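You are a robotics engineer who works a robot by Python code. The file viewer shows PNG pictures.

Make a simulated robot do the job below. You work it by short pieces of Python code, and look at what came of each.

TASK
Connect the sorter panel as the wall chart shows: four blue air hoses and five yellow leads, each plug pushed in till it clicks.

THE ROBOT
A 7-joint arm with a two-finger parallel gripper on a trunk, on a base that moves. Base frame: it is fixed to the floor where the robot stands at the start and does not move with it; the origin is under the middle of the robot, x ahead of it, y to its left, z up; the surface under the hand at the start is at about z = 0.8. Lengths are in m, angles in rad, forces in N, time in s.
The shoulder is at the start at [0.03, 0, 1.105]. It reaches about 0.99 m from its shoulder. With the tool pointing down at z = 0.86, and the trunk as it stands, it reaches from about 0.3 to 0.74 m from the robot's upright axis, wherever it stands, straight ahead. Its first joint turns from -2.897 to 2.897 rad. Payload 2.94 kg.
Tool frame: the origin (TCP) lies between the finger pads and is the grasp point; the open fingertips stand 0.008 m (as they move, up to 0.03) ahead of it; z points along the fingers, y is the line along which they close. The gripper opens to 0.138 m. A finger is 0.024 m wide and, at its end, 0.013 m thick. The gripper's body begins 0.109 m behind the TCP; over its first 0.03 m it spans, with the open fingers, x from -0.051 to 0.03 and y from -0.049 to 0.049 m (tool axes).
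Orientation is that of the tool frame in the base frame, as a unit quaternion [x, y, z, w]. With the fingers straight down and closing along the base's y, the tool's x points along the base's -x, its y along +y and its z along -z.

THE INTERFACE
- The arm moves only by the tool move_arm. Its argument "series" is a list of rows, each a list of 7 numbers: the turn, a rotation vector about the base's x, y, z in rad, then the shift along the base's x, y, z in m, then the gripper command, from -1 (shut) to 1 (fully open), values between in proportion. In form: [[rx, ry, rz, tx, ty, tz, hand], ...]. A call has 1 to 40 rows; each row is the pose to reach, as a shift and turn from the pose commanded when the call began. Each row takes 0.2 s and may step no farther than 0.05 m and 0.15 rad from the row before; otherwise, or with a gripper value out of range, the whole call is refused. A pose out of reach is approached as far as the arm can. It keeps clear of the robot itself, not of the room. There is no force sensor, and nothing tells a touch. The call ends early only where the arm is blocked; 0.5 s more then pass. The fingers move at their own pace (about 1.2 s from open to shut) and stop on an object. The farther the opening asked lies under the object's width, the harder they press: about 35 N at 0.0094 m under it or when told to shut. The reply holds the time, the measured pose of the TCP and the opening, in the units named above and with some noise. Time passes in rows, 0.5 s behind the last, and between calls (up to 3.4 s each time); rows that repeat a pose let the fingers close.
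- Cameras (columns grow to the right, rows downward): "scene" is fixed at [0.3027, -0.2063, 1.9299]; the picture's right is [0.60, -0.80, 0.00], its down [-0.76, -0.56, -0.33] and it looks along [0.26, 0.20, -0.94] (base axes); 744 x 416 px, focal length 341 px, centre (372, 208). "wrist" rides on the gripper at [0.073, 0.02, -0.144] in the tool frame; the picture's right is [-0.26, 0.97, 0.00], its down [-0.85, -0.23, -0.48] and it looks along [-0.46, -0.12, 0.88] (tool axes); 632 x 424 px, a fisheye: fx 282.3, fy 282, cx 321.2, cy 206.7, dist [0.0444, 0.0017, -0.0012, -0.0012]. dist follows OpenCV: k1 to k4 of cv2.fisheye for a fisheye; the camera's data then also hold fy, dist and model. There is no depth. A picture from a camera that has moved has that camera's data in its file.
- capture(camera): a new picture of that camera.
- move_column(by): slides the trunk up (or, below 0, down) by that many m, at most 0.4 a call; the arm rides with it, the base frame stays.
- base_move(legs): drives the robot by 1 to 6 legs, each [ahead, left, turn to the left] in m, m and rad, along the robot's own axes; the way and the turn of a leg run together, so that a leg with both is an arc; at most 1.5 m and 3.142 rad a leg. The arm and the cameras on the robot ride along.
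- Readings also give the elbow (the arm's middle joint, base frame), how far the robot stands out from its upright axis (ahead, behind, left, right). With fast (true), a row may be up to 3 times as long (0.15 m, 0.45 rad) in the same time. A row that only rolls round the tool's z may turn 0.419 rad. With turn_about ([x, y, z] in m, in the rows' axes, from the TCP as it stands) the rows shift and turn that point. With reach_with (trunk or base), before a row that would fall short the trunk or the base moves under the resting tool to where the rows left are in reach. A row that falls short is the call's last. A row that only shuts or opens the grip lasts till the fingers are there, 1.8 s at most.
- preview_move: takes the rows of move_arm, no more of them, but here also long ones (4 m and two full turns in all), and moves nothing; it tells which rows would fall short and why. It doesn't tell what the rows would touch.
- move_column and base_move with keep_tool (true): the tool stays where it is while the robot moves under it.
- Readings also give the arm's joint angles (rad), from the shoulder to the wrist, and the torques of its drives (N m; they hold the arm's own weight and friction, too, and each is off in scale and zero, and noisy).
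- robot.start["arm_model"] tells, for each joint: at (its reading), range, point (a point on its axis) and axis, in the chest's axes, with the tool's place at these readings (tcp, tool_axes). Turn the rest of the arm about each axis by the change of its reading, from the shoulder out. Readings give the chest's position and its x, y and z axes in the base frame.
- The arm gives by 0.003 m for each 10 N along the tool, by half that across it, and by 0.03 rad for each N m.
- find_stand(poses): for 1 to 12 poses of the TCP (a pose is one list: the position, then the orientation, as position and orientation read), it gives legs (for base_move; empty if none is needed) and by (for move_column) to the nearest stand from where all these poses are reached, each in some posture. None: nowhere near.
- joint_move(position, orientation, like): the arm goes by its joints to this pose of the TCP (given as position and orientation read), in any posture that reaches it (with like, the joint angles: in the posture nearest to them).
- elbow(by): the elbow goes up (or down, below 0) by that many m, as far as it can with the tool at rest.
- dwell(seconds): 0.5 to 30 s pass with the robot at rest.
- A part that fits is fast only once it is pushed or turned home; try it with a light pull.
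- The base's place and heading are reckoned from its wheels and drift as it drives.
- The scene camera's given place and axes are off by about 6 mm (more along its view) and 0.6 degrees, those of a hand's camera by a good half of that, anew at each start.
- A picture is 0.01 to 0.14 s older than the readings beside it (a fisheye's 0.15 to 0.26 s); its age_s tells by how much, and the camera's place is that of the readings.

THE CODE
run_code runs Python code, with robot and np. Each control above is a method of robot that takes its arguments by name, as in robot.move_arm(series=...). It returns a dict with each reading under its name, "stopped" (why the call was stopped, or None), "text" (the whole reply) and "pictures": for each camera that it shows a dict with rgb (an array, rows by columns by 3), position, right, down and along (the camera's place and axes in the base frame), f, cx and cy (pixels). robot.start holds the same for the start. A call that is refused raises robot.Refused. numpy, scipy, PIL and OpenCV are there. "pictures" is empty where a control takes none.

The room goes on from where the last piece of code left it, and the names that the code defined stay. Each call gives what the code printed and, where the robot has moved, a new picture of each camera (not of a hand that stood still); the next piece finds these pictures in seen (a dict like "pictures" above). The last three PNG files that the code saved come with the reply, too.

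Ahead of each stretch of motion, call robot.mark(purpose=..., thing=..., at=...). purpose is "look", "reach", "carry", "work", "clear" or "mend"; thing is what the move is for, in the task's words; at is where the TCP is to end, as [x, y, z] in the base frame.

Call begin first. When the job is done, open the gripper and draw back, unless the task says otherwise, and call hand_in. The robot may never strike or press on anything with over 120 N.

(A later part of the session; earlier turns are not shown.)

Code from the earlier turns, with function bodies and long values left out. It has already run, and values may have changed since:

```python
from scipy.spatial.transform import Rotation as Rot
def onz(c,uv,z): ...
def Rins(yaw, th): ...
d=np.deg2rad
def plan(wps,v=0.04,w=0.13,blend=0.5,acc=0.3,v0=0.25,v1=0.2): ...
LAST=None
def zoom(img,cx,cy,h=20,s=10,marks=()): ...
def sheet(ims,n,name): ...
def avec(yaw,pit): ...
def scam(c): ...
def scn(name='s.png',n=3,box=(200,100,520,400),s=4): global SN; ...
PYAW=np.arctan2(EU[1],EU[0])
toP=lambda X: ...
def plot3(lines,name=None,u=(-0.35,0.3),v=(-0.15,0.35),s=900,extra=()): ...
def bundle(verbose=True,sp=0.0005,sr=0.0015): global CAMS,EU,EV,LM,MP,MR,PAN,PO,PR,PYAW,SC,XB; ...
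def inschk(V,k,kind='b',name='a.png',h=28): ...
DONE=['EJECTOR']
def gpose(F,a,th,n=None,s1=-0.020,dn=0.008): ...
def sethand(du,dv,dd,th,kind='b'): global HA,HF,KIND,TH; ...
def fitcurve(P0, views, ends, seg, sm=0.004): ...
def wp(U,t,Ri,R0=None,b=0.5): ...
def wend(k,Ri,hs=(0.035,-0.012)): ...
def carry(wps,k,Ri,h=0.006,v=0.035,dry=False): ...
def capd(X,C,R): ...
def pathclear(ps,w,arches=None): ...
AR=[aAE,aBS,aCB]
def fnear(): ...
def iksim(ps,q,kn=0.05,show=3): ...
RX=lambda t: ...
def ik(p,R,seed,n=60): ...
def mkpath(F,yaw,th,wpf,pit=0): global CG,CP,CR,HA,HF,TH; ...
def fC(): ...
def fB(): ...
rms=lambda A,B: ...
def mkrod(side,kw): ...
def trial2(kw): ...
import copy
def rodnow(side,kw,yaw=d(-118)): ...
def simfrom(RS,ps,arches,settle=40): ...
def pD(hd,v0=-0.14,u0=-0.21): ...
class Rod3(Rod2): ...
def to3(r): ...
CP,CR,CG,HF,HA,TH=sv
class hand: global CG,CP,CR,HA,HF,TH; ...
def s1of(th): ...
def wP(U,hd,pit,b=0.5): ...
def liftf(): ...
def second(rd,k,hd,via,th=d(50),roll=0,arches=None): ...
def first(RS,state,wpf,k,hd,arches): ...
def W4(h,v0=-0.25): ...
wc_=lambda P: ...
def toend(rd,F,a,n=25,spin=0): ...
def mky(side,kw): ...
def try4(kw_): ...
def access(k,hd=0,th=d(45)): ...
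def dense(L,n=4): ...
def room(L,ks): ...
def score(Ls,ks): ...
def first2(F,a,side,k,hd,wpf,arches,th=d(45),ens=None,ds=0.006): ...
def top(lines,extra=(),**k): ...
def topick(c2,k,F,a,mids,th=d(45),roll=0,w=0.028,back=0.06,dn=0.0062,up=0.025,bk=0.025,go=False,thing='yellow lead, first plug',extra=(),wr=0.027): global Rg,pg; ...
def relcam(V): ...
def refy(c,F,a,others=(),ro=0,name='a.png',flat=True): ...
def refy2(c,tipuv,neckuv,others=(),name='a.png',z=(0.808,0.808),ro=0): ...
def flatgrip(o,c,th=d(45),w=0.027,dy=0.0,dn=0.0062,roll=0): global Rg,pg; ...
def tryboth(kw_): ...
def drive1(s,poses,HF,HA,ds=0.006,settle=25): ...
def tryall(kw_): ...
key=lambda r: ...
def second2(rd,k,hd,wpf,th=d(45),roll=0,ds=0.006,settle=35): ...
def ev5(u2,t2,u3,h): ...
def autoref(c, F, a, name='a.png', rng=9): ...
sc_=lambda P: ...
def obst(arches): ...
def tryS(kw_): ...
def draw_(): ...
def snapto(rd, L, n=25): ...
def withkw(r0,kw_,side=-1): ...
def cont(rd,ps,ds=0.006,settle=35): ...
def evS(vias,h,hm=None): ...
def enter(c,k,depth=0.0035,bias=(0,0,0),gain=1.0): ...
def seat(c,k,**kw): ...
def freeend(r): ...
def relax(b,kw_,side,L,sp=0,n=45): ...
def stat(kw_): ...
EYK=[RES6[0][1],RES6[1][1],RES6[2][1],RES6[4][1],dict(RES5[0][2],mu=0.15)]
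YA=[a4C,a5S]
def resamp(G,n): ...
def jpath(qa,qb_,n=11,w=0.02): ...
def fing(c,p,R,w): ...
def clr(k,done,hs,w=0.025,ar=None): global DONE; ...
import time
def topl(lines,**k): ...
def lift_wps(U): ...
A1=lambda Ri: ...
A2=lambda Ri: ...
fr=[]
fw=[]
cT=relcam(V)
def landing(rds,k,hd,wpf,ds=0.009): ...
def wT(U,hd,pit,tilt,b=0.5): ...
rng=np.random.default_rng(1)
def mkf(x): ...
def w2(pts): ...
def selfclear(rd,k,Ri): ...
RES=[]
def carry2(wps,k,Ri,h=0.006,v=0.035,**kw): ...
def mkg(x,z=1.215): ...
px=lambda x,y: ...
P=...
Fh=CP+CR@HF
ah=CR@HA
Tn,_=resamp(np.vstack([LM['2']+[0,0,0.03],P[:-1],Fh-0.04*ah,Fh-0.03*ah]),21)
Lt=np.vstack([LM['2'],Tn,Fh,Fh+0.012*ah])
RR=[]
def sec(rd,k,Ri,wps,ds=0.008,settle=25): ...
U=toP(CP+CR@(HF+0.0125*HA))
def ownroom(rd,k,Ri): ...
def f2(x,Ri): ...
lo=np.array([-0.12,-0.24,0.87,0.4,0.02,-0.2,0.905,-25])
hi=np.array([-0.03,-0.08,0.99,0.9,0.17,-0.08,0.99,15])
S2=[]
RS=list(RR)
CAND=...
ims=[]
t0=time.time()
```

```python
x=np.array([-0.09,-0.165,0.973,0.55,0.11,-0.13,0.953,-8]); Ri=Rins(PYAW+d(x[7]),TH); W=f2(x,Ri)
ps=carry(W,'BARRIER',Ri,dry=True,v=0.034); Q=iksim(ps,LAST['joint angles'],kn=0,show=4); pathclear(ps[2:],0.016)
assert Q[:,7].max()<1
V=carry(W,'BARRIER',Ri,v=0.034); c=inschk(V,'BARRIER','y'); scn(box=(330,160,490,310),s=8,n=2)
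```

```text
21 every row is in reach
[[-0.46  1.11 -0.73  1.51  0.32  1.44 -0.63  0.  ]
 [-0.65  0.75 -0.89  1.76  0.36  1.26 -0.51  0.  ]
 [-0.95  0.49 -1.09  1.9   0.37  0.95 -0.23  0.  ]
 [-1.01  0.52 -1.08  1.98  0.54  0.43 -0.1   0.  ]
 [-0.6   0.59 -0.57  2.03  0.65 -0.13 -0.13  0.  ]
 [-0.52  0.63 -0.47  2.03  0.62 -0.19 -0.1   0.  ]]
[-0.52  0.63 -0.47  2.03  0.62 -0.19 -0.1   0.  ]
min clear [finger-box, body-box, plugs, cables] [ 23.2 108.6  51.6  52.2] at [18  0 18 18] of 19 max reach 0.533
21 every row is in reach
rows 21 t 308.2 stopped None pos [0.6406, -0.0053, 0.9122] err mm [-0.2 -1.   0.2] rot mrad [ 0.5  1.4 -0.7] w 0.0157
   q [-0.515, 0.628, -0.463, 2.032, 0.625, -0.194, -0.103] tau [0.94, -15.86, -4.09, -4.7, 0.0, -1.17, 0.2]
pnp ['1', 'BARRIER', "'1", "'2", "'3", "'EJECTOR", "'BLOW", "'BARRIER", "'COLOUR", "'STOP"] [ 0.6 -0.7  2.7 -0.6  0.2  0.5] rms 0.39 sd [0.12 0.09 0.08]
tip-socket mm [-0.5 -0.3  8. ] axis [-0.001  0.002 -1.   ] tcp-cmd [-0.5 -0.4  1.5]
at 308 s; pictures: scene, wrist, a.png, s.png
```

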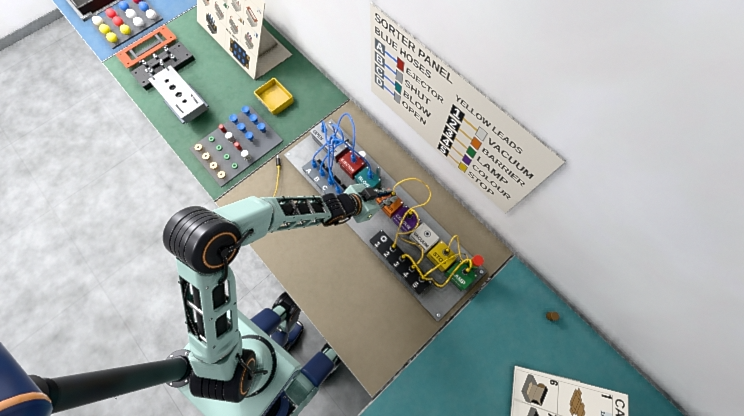

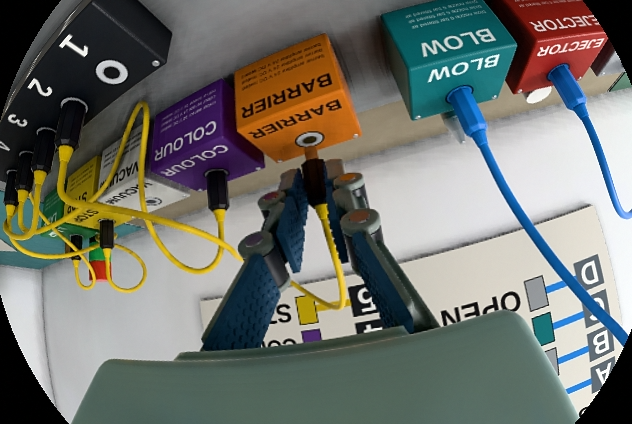

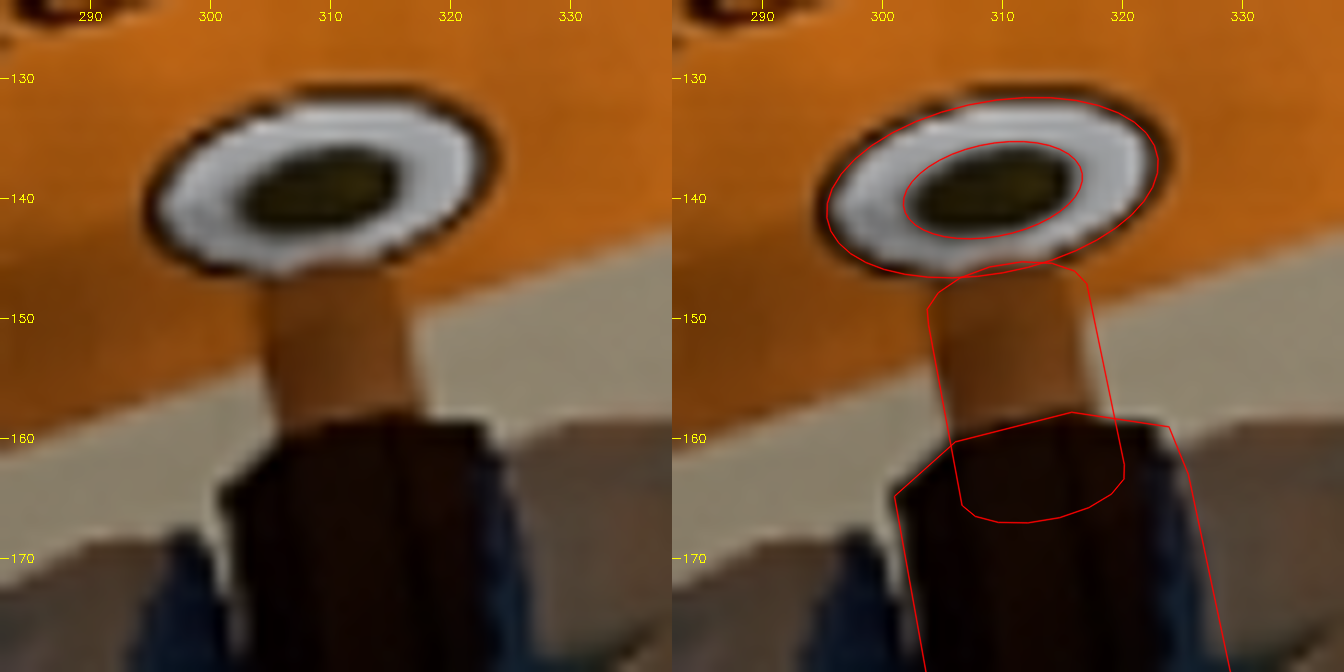

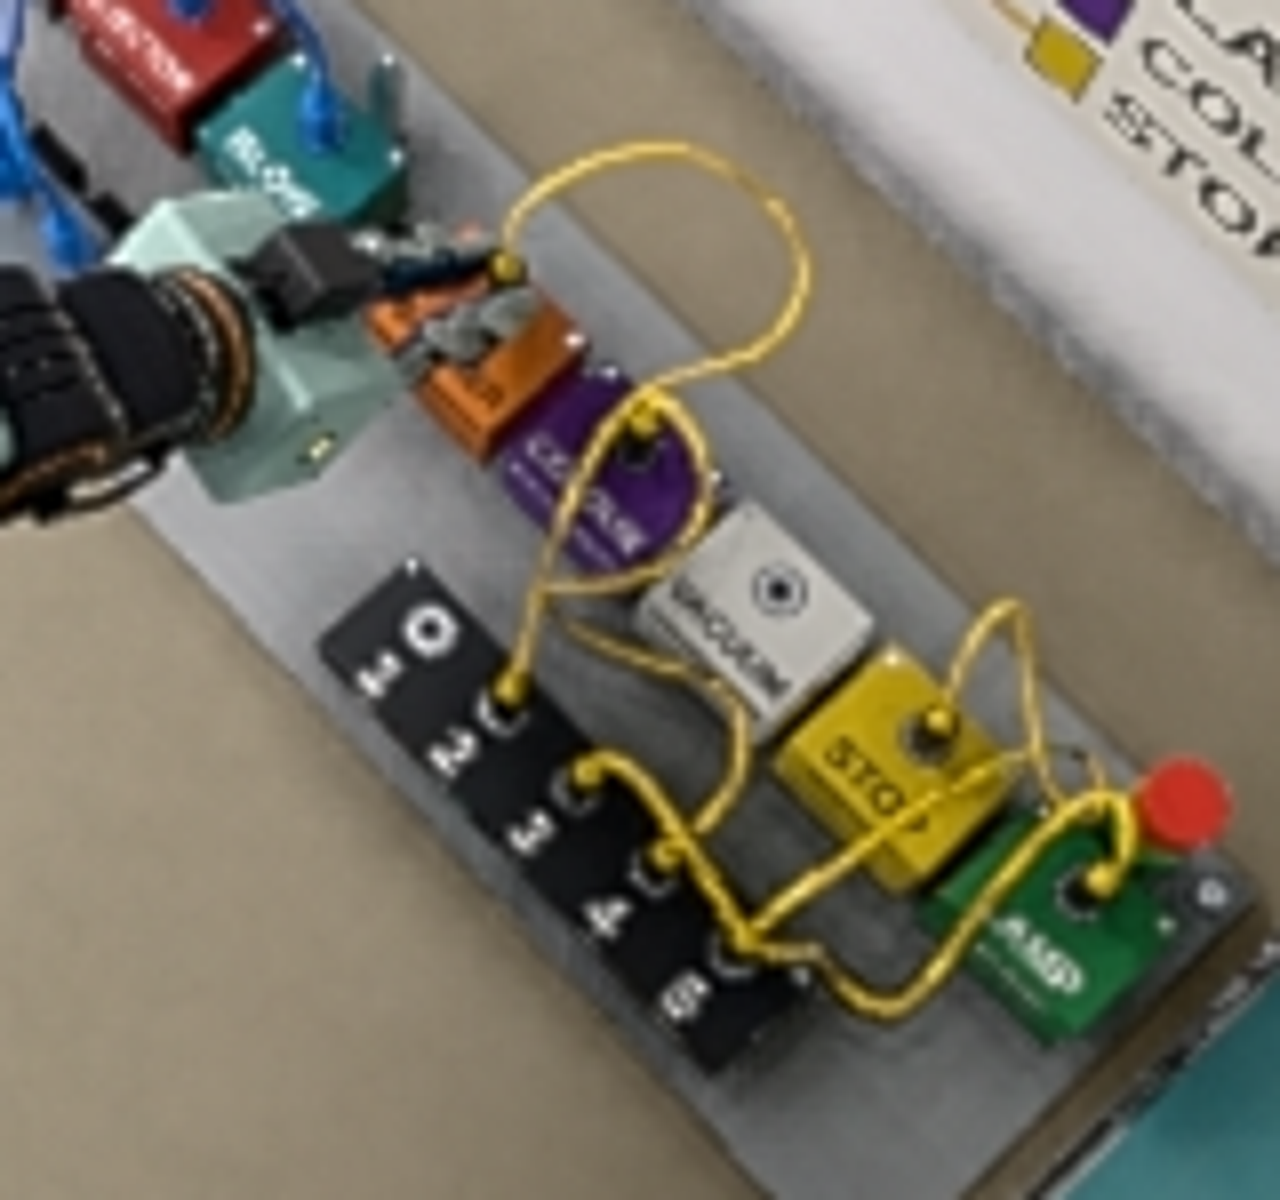

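```python
sethand(-0.5,-2.9,-0.0012,d(45),'y'); c2,ok=seat(c,'BARRIER'); print(ok); scn(box=(240,145,480,305),s=7,n=3)
```

```text
HF [0.0075 0.0002 0.0394] tip [0.0163 0.0002 0.0482]
off [-0.6 -0.4  7.5]
rows 4 t 309.3 stopped None pos [0.6409, -0.0032, 0.9039] err mm [-0.5  0.7  2.9] rot mrad [ 4.1 -3.8 -1. ] w 0.0157
   q [-0.494, 0.644, -0.435, 2.03, 0.613, -0.22, -0.089] tau [1.3, -13.02, -3.58, -3.17, -0.03, -0.75, 0.22]
pnp ['1', "'1", "'2", "'EJECTOR", "'BLOW", "'BARRIER", "'COLOUR", "'VACUUM"] [ 0.2 -0.7  1.1 -0.4  1.4  0.5] rms 0.23 sd [0.11 0.1  0.08]
tip-socket mm [-0.2  0.5 -1.6] axis [ 0.002  0.003 -1.   ] tcp-cmd [-0.8  0.1  2.8]
rows 5 t 310.5 stopped None pos [0.6401, -0.0032, 0.8938] err mm [-1.4  1.  12.4] rot mrad [ -3.7 -24.3  -0.7] w 0.0157
   q [-0.461, 0.668, -0.389, 2.039, 0.59, -0.283, -0.065] tau [1.36, -3.67, -1.11, 1.71, 0.17, 2.35, 0.27]
pressed: face-socket mm [-0.2  0.4  0.9] tcp-cmd [-1.5  0.4 12.5]
rows 3 t 311.5 stopped None pos [0.6426, -0.0049, 0.8943] err mm [ 1.1 -0.7 -3.6] rot mrad [4.8 5.2 0.9] w 0.0157
   q [-0.478, 0.656, -0.417, 2.028, 0.602, -0.227, -0.082] tau [1.4, -19.18, -5.57, -5.2, 0.04, -2.25, 0.17]
pulled: face-socket mm [0.1 0.4 1. ] tcp-cmd [-0.5  0.3 -3.4]
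True
at 312 s; pictures: scene, wrist, e.png, a.png, s.png
```

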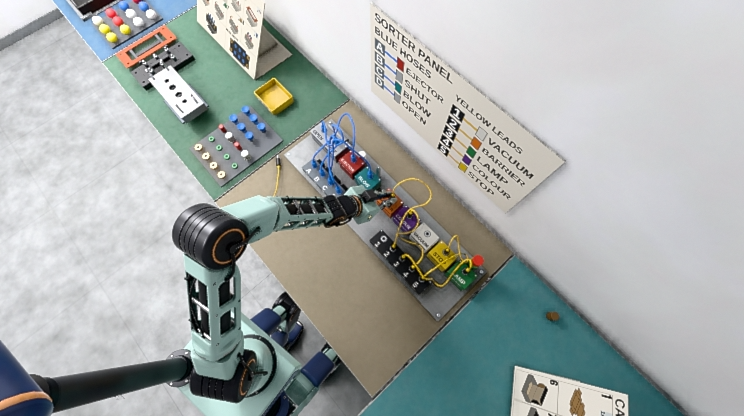

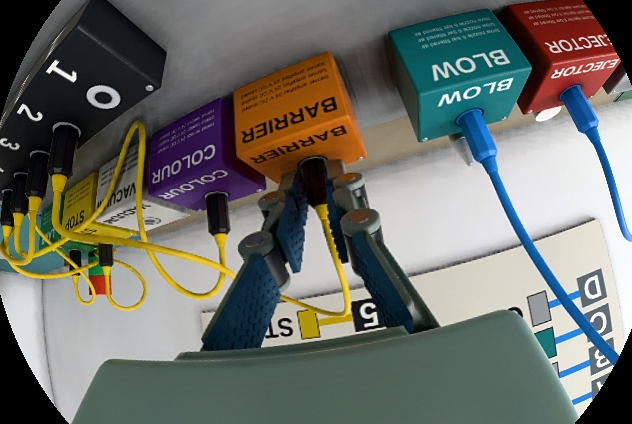

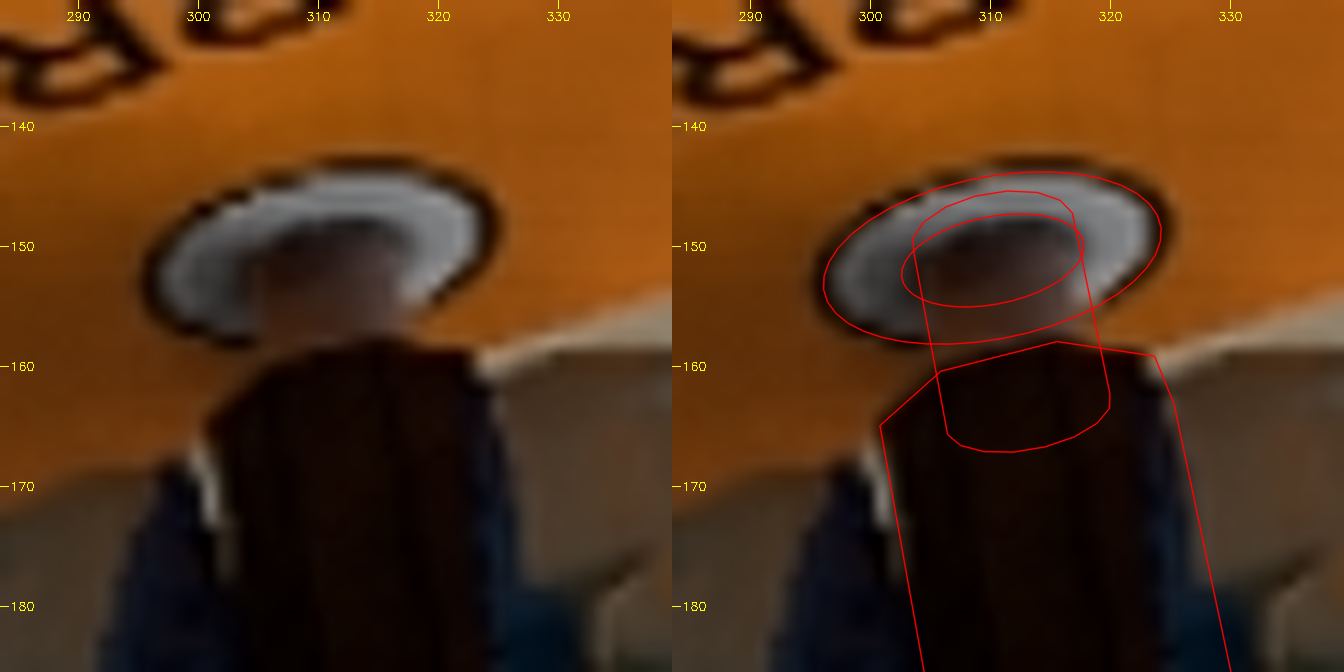

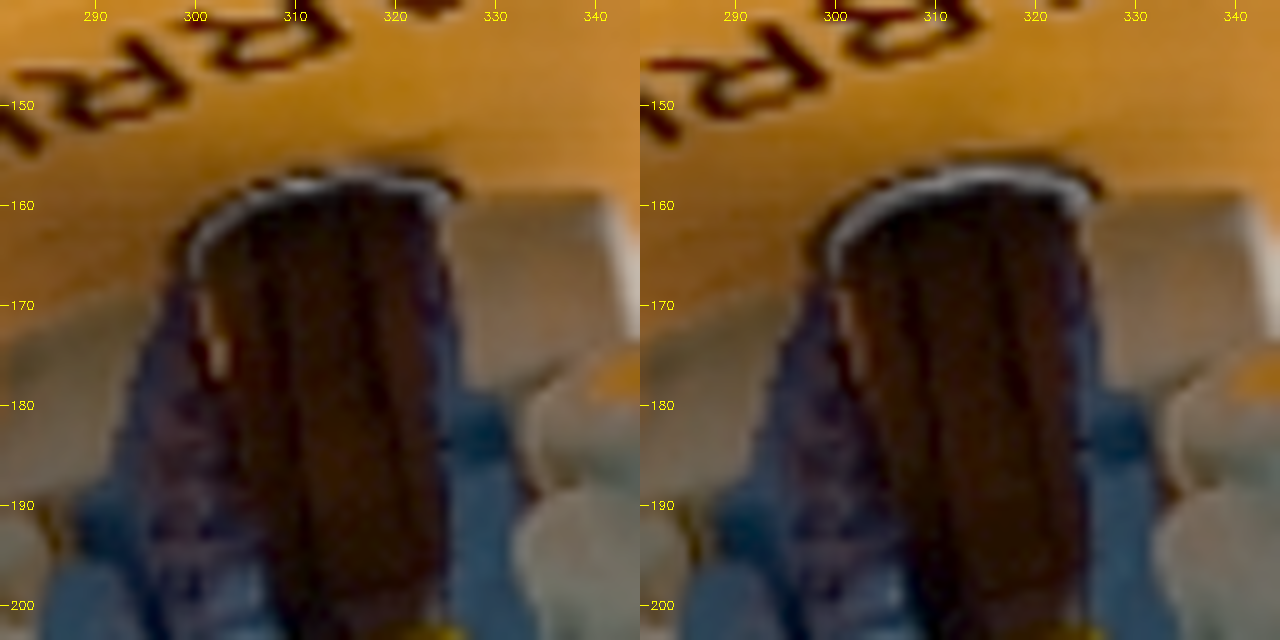

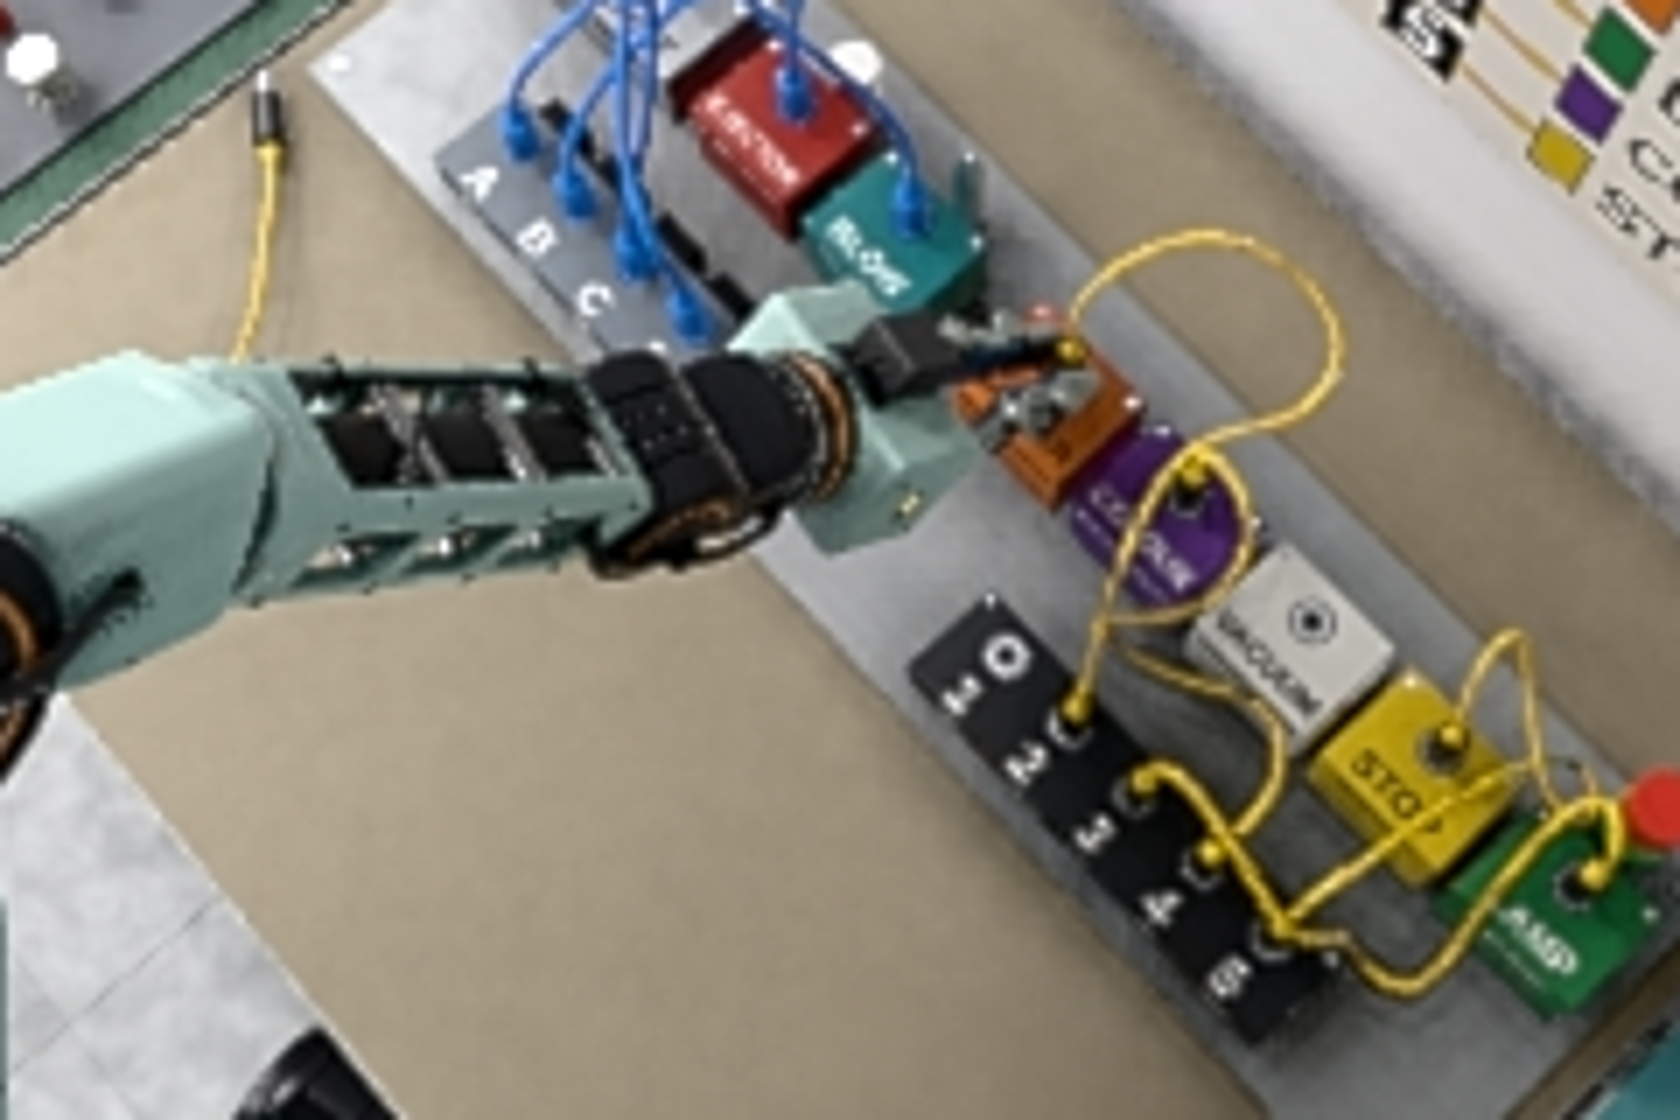

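```python
DONE.append('BARRIER'); px=lambda x,y:(240+x/7-0.43,145+y/7-0.43)
sp=[px(*p) for p in [(1078,705),(1100,630),(1130,540),(1170,470),(1215,437),(1290,415),(1335,365),(1325,300),(1275,250),(1205,232),(1130,258),(1080,300),(1070,340)]]
wpx=[(59,180),(56,215),(70,235),(110,239),(160,250),(210,263),(235,275),(290,300),(320,312),(345,312),(346,295),(337,262),(327,230)]
zs=[0.885,0.91,0.915,0.91,0.9,0.9,0.91,0.93,0.95,0.96,0.955,0.93,0.905]
G=np.array([onz(SN,np.array(p),z) for p,z in zip(sp,zs)]); G[0]=LM['2']+[0,0,0.04]; G[-1]=LM['BARRIER']+[0,0,0.04]; P0,Ls=resamp(G,25)
P=fitcurve(P0,[(SN,sp),(c2,wpx)],{0:(G[0],0.001),1:(LM['2']+[0,0,0.056],0.003),24:(G[-1],0.001),23:(LM['BARRIER']+[0,0,0.056],0.003)},0.405/24); print(toP(P).round(3)[::2])
a2B=np.vstack([LM['2'],P,LM['BARRIER']]); AR.append(a2B); YA.append(a2B)
SY=scam(np.mean(fr,0).astype(np.uint8)); cTw=dict(cT); cTw['rgb']=np.median(fw,0).astype(np.uint8)
sheet([zoom(SY['rgb'],292,190,h=44,s=10),zoom(cTw['rgb'],270,65,h=88,s=5)],2,'a.png')
```

```text
cost 36.2 len 0.4156096038512018
[[ 0.001 -0.268  0.87 ]
 [ 0.011 -0.266  0.9  ]
 [ 0.04  -0.248  0.903]
 [ 0.071 -0.233  0.911]
 [ 0.104 -0.227  0.917]
 [ 0.136 -0.238  0.922]
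 [ 0.169 -0.246  0.929]
 [ 0.192 -0.228  0.943]
 [ 0.19  -0.197  0.96 ]
 [ 0.171 -0.169  0.967]
 [ 0.142 -0.152  0.958]
 [ 0.118 -0.147  0.934]
 [ 0.11  -0.149  0.9  ]]
Traceback (most recent call last):
  File "code225", line 8, in <module>
    SY=scam(np.mean(fr,0).astype(np.uint8)); cTw=dict(cT); cTw['rgb']=np.median(fw,0).astype(np.uint8)
  File "code15", line 39, in scam
    o=dict(SC); o['rgb']=c['rgb']; return o
                         ~^^^^^^^
IndexError: only integers, slices (`:`), ellipsis (`...`), numpy.newaxis (`None`) and integer or boolean arrays are valid indices
at 312 s; pictures: none, as the robot has not moved
```

```python
SY=scam({'rgb':np.mean(fr,0).astype(np.uint8)}); cTw=dict(cT); cTw['rgb']=np.median(fw,0).astype(np.uint8)
sheet([zoom(SY['rgb'],292,190,h=44,s=10),zoom(cTw['rgb'],270,65,h=88,s=5)],2,'a.png')
```

```text
at 312 s; pictures: a.png
```

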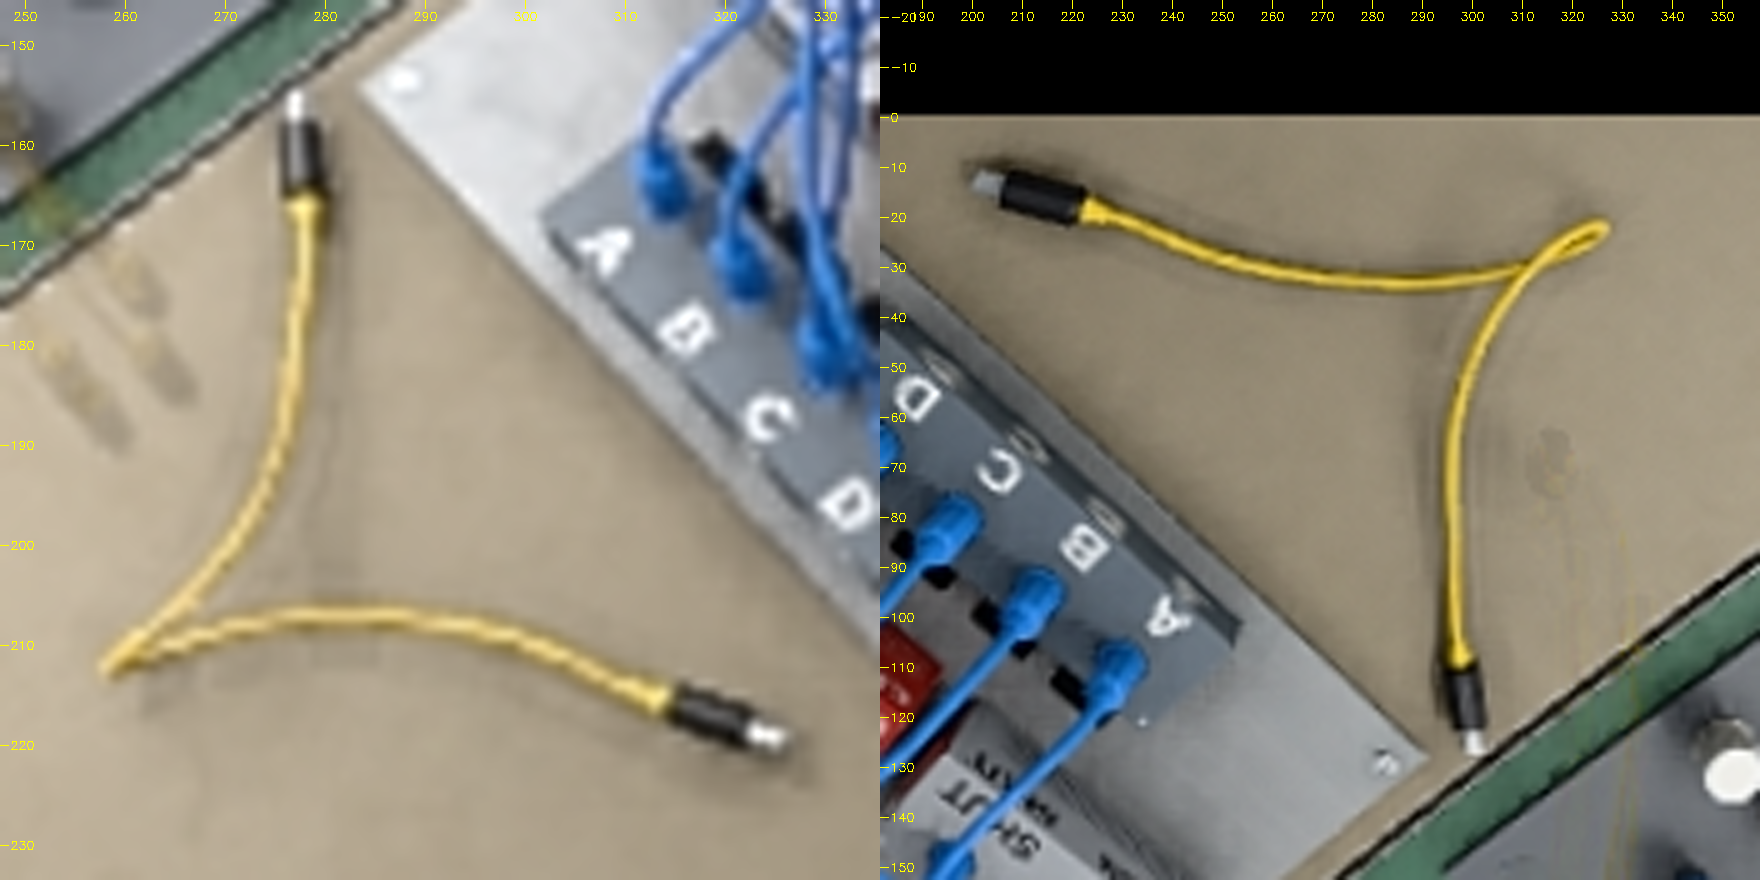

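```python
o=refy2(SY,(326.2,219.3),(311.3,214.7),others=[cTw],name='b.png'); Fg=np.r_[o[0][:2],0.808]; ag=avec(np.arctan2(o[1][1],o[1][0]),0); print(toP(Fg))
TL=onz(SY,np.array([277,155.]),0.808); NL=onz(SY,np.array([278,168.]),0.808); aL=(TL-NL)/np.linalg.norm(TL-NL); FL=TL-0.0125*aL; print(toP(FL))
sp=[(310,214),(303,211),(295,208.3),(285,207),(275,207.3),(267,209.3),(260,211.6),(258,212.4),(262,209.5),(267,204.5),(272,197.5),(275.5,190),(277.3,180),(278,170)]
wpx=[(228,20),(245,26.5),(265,31.5),(285,33.5),(305,31.5),(320,26.5),(327,22.5),(322,22.5),(313,28),(303,42),(297.5,58),(296,75),(296.5,100)]
zs=[.808,.805,.803,.803,.803,.804,.812,.825,.842,.845,.84,.83,.82,.81]
G=np.vstack([Fg-0.03*ag,[onz(SY,np.array(p,float),z) for p,z in zip(sp,zs)],FL-0.03*aL]); P0,Ls=resamp(G,21); print(Ls)
P=fitcurve(P0,[(SY,sp),(cTw,wpx)],{0:(Fg-0.03*ag,0.001),1:(Fg-0.051*ag,0.004),20:(FL-0.03*aL,0.002),5:(np.r_[P0[5][:2],0.803],0.004),7:(np.r_[P0[7][:2],0.803],0.004)},0.4224/20,sm=0.01); print(toP(P).round(3))
LY=np.vstack([Fg,P,FL,FL+0.012*aL])
pgs,Rgs=gpose(Fg,ag,d(45),s1=s1of(d(45)),dn=0.0062)
def rod_at(side,kw_,roll):
    rd=mky(side,kw_); rd.caps,rd.capr=obst(YA)
    M=np.column_stack([-HA,np.cross(np.cross(HA,[0,1,0]),HA),np.zeros(3)]); M[:,1]/=np.linalg.norm(M[:,1]); M[:,2]=np.cross(M[:,0],M[:,1])
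    rd.p0=CP+CR@HF; rd.R0=CR@M; rd.Q=rd.Q.copy(); Rr=Rot.from_rotvec([roll,0,0]).as_matrix(); rd.Q[0]=Rr@rd.Q[0]; rd.rel=rd.Q.copy(); snapto(rd,LY,n=150)
    for _ in range(40): rd.step(rd.p0,rd.R0,it=3)
    return rd
Y1R={}
with hand(pgs,Rgs,Fg,d(45)):
    for roll in (0,45,90,135,180,225,270,315):
        rd=rod_at(1,EYK[1],d(roll)); th=Rot.from_matrix(rd.Q.transpose(0,2,1)@rd.rel).as_rotvec(); Y1R[roll]=rd; print(roll,'dev %.1f mm'%(1e3*np.sqrt(((rd.line()-LY)**2).sum(1).mean())),'twist',np.rad2deg(th[:,0].sum()).round(0),'E',(th**2).sum().round(2))
plot3([LY]+[r.line() for r in Y1R.values()],'a.png',u=(-0.32,0.0),v=(-0.1,0.32),s=1200);
```

```text
len 0.0548
F [0.4751 0.1456 0.8116] tip [0.4781 0.1336 0.8132] yaw -76.2 pit 7.1 roll -7.6 sd [0.4  0.24 1.62] [3.5 0.9 2.9] res 6.6
[-0.1029 -0.0294  0.808 ]
[-0.076   0.2613  0.808 ]
0.4356599408945266
cost 16.6 len 0.43009234063764207
[[-0.115 -0.002  0.808]
 [-0.124  0.018  0.807]
 [-0.133  0.038  0.807]
 [-0.143  0.057  0.805]
 [-0.154  0.075  0.804]
 [-0.168  0.092  0.803]
 [-0.183  0.107  0.802]
 [-0.2    0.12   0.8  ]
 [-0.219  0.131  0.797]
 [-0.239  0.136  0.801]
 [-0.251  0.135  0.817]
 [-0.241  0.126  0.832]
 [-0.22   0.125  0.836]
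 [-0.199  0.131  0.834]
 [-0.181  0.141  0.828]
 [-0.164  0.153  0.823]
 [-0.148  0.168  0.818]
 [-0.133  0.184  0.814]
 [-0.119  0.2    0.812]
 [-0.105  0.217  0.81 ]
 [-0.093  0.235  0.808]]
0 dev 13.8 mm twist 13.0 E 0.37
45 dev 10.3 mm twist 6.0 E 0.35
90 dev 7.2 mm twist -6.0 E 0.33
135 dev 9.2 mm twist -17.0 E 0.38
180 dev 20.1 mm twist 4.0 E 0.38
225 dev 20.6 mm twist -25.0 E 0.45
270 dev 14.4 mm twist 69.0 E 0.66
315 dev 14.1 mm twist 38.0 E 0.46
at 312 s; pictures: b.png, a.png
```

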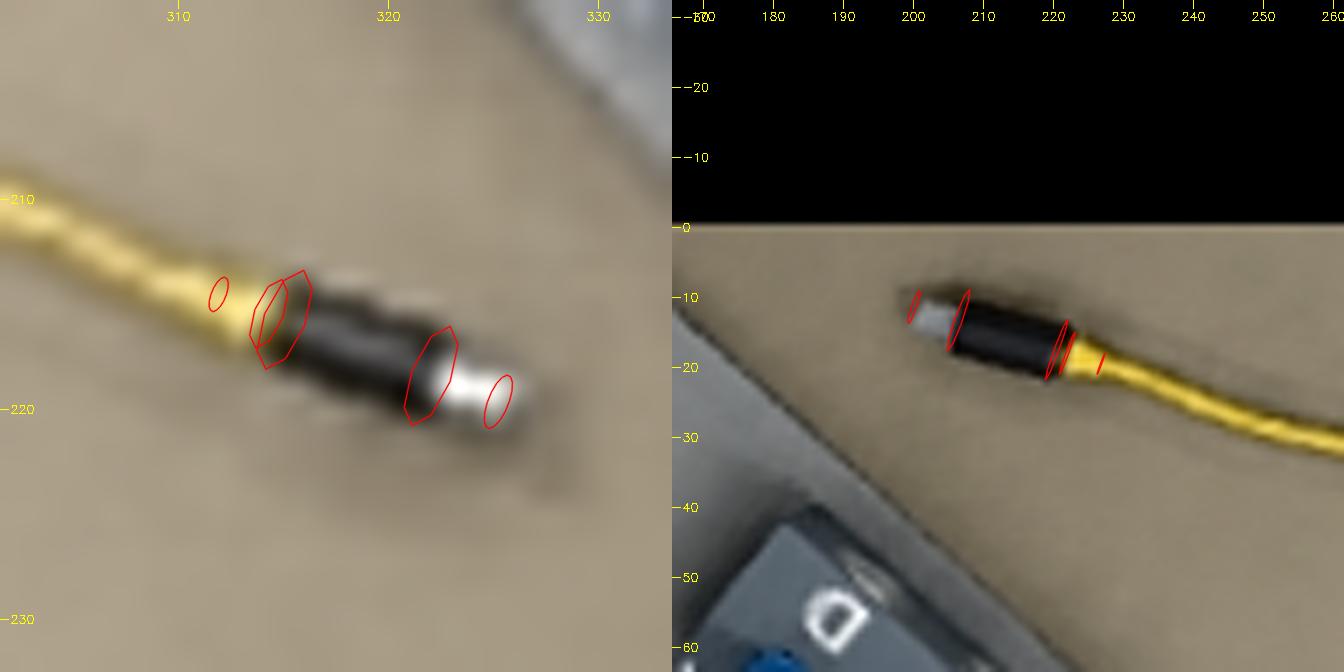

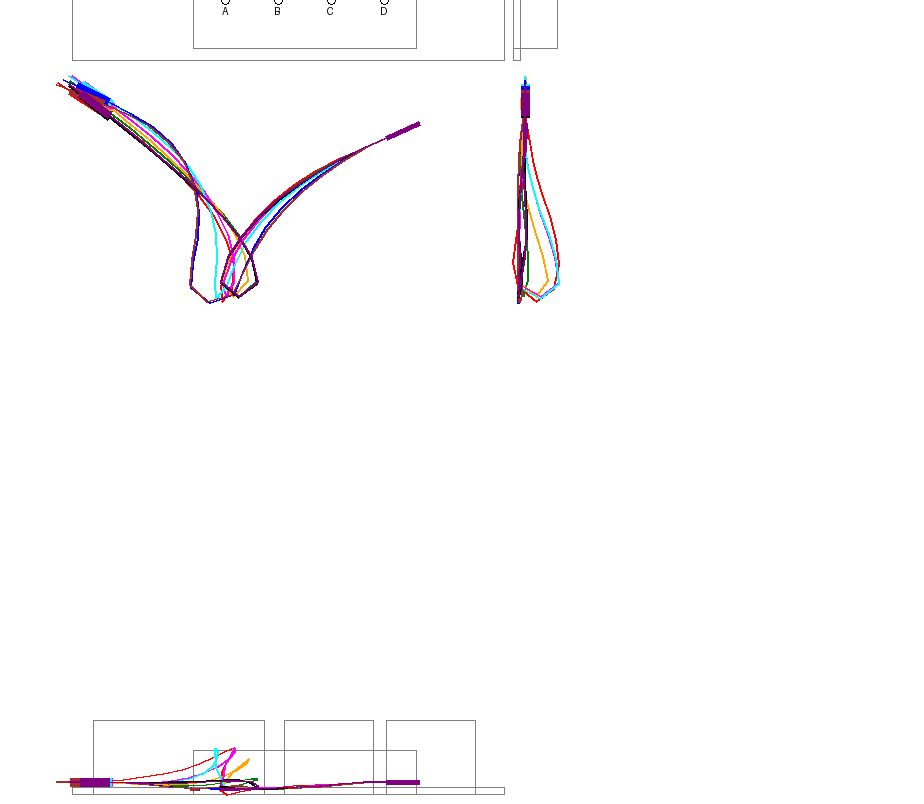

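```python
t0=time.time()
with hand(pgs,Rgs,Fg,d(45)):
    R1S=[rod_at(1,kw_,d(ro)) for kw_,ro in ((EYK[0],90),(EYK[1],75),(EYK[2],105),(EYK[3],90))]
    U1=toP(CP+CR@(HF+0.0125*HA))
def first3(rds,k,hd,wpf,ds=0.009):
    out=[]
    with hand(pgs,Rgs,Fg,d(45)):
        Ri=Rins(PYAW+d(hd),TH); ps=[(CP,CR,-1)]+plan(wpf(Ri)+wend(k,Ri),v=0.04)
        for rd in rds:
            rd=copy.deepcopy(rd); rd.drive(ps,HF,HA,settle=20,ds=ds); out.append(rd)
    return out,ps
OPT={'low':lambda Ri:[wP(U1+[0,-0.02,0.05],108,-10),wP([-0.16,-0.2,0.89],60,-45),wT([-0.06,-0.26,0.91],10,-75,15)],
 'wide':lambda Ri:[wP(U1+[0,-0.02,0.05],108,-10),wP([-0.22,-0.24,0.9],70,-40),wP([-0.17,-0.34,0.93],35,-55),wT([-0.05,-0.26,0.92],0,-78,15)],
 'mid':lambda Ri:[wP(U1+[0,-0.02,0.06],108,-10),wP([-0.22,-0.2,1.0],60,-45),wP([-0.17,-0.30,1.0],30,-50),wT([-0.05,-0.26,0.925],0,-78,18)],
 'high':lambda Ri:[wP(U1+[0,-0.0,0.08],108,-10),wP([-0.24,-0.12,1.12],60,-45),wT([-0.21,-0.27,1.05],40,-48,13),wT([-0.05,-0.25,0.925],5,-75,22)]}
qg,e=ik(pgs,Rgs,[-1.2,1.1,-0.9,1.7,0.4,1.2,-1.3]); ims=[]; RES={}
for n_,f_ in OPT.items():
    rr,ps=first3(R1S,'1',-15,f_); RES[n_]=rr; Q=iksim(ps,qg,kn=0,show=0); print(n_,len(ps),Q[:,1].min().round(2),Q[:,3].max().round(2),Q[:,7].max().round(1),Q[-1].round(2),[toP(r.free()[0])[:2].round(2).tolist() for r in rr],round(time.time()-t0)); ims.append(topl([r.line() for r in rr],u=(-0.3,0.16),v=(-0.35,0.15),s=800))
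sheet(ims,2,'a.png')
```

```text
low 26 0.25 2.42 0.0 [-0.18  0.54 -0.11  2.4   0.62 -0.59 -0.1   0.  ] [[0.14, 0.08], [0.06, 0.03], [0.12, 0.05], [0.07, 0.0]] 9
wide 27 0.19 2.42 0.0 [-0.31  0.55 -0.24  2.4   0.56 -0.55  0.    0.  ] [[0.24, 0.02], [0.22, -0.02], [0.18, -0.01], [0.21, -0.03]] 16
mid 27 0.21 2.42 0.0 [-0.45  0.58 -0.39  2.4   0.47 -0.51  0.14  0.  ] [[0.17, -0.02], [0.16, -0.06], [0.12, -0.08], [0.12, -0.08]] 23
high 27 0.3 2.41 0.0 [-0.5   0.59 -0.45  2.4   0.42 -0.5   0.2   0.  ] [[-0.01, -0.04], [-0.01, -0.04], [-0.02, -0.04], [0.03, 0.05]] 29
at 312 s; pictures: a.png
```

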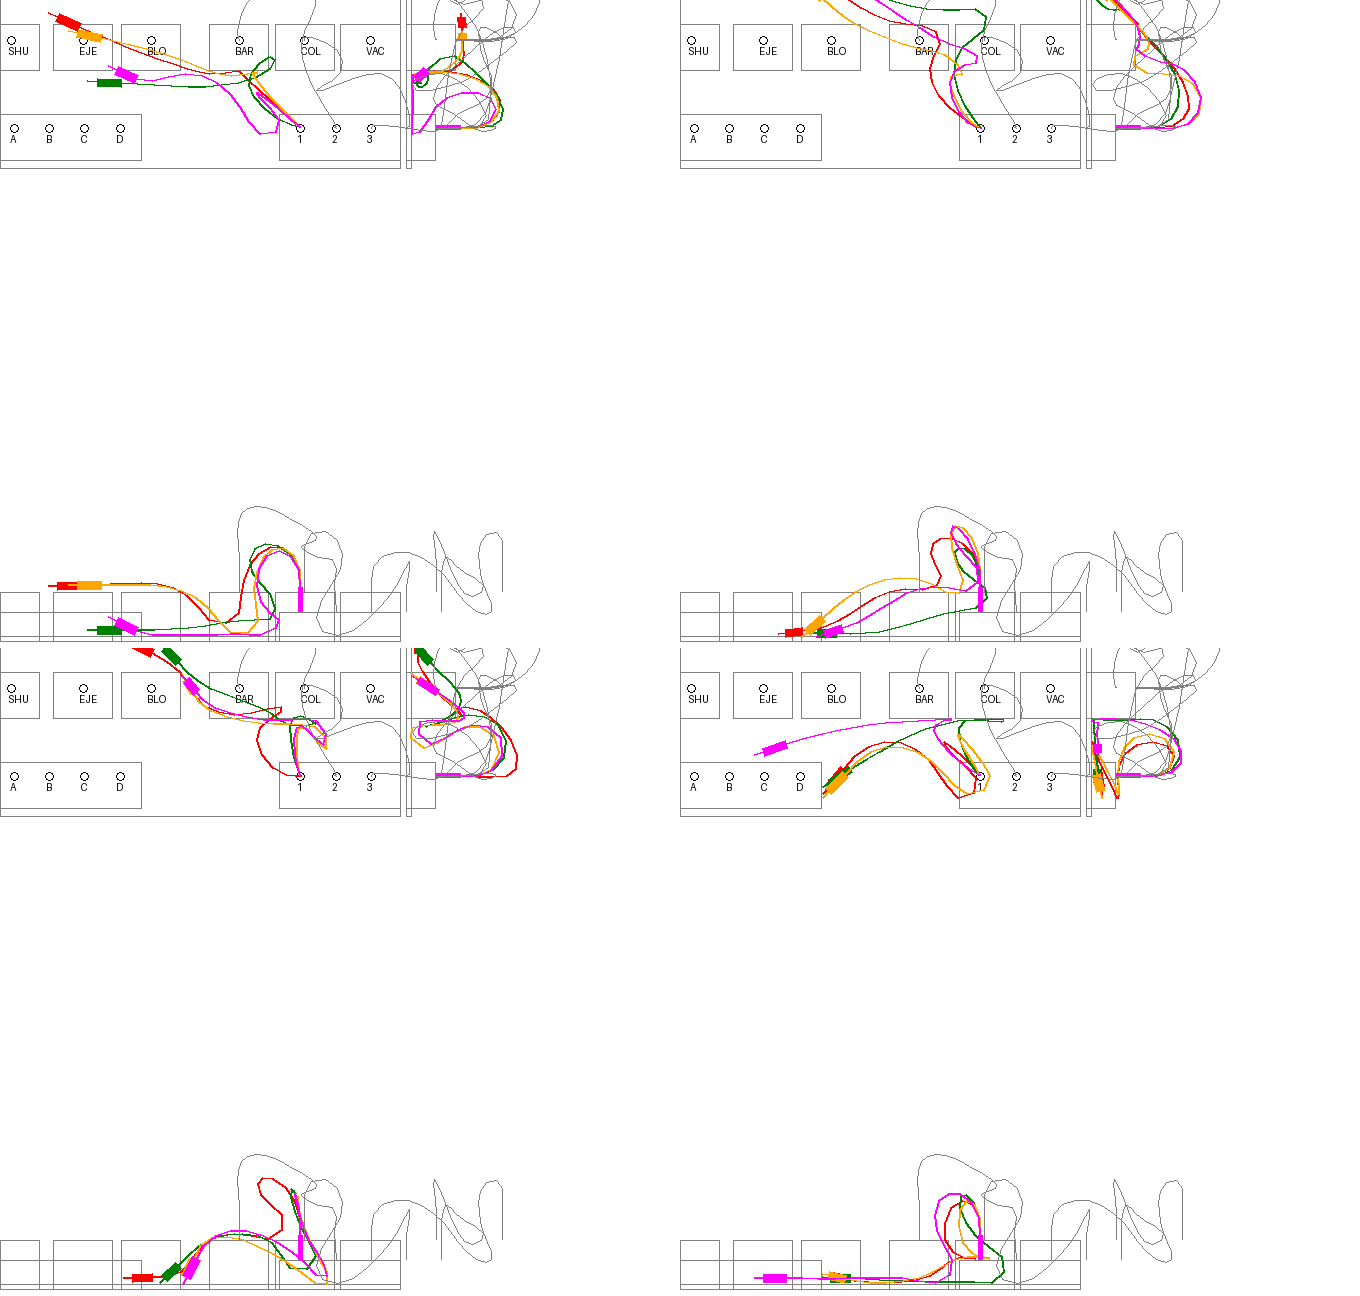

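```python
t0=time.time(); ims=[]
for n_,f_ in OPT.items():
    rr,ps=first3(R1S,'1',-15,f_,ds=0.0028); RES[n_]=rr; print(n_,[toP(r.free()[0])[:2].round(2).tolist() for r in rr],round(time.time()-t0)); ims.append(topl([r.line() for r in rr],u=(-0.3,0.16),v=(-0.35,0.3),s=800)[:380])
    ims.append(topl(rr[1].hist[::3],u=(-0.3,0.16),v=(-0.35,0.3),s=800)[:380])
sheet(ims,2,'a.png')
```

```text
low [[-0.09, 0.07], [-0.08, 0.08], [-0.08, 0.06], [-0.08, 0.1]] 14
wide [[-0.13, -0.01], [-0.13, 0.02], [-0.12, 0.0], [-0.12, 0.03]] 34
mid [[-0.12, -0.0], [-0.12, 0.02], [-0.12, -0.0], [-0.11, 0.04]] 56
high [[-0.14, 0.02], [-0.14, 0.04], [-0.14, 0.02], [-0.13, 0.05]] 77
at 312 s; pictures: a.png
```

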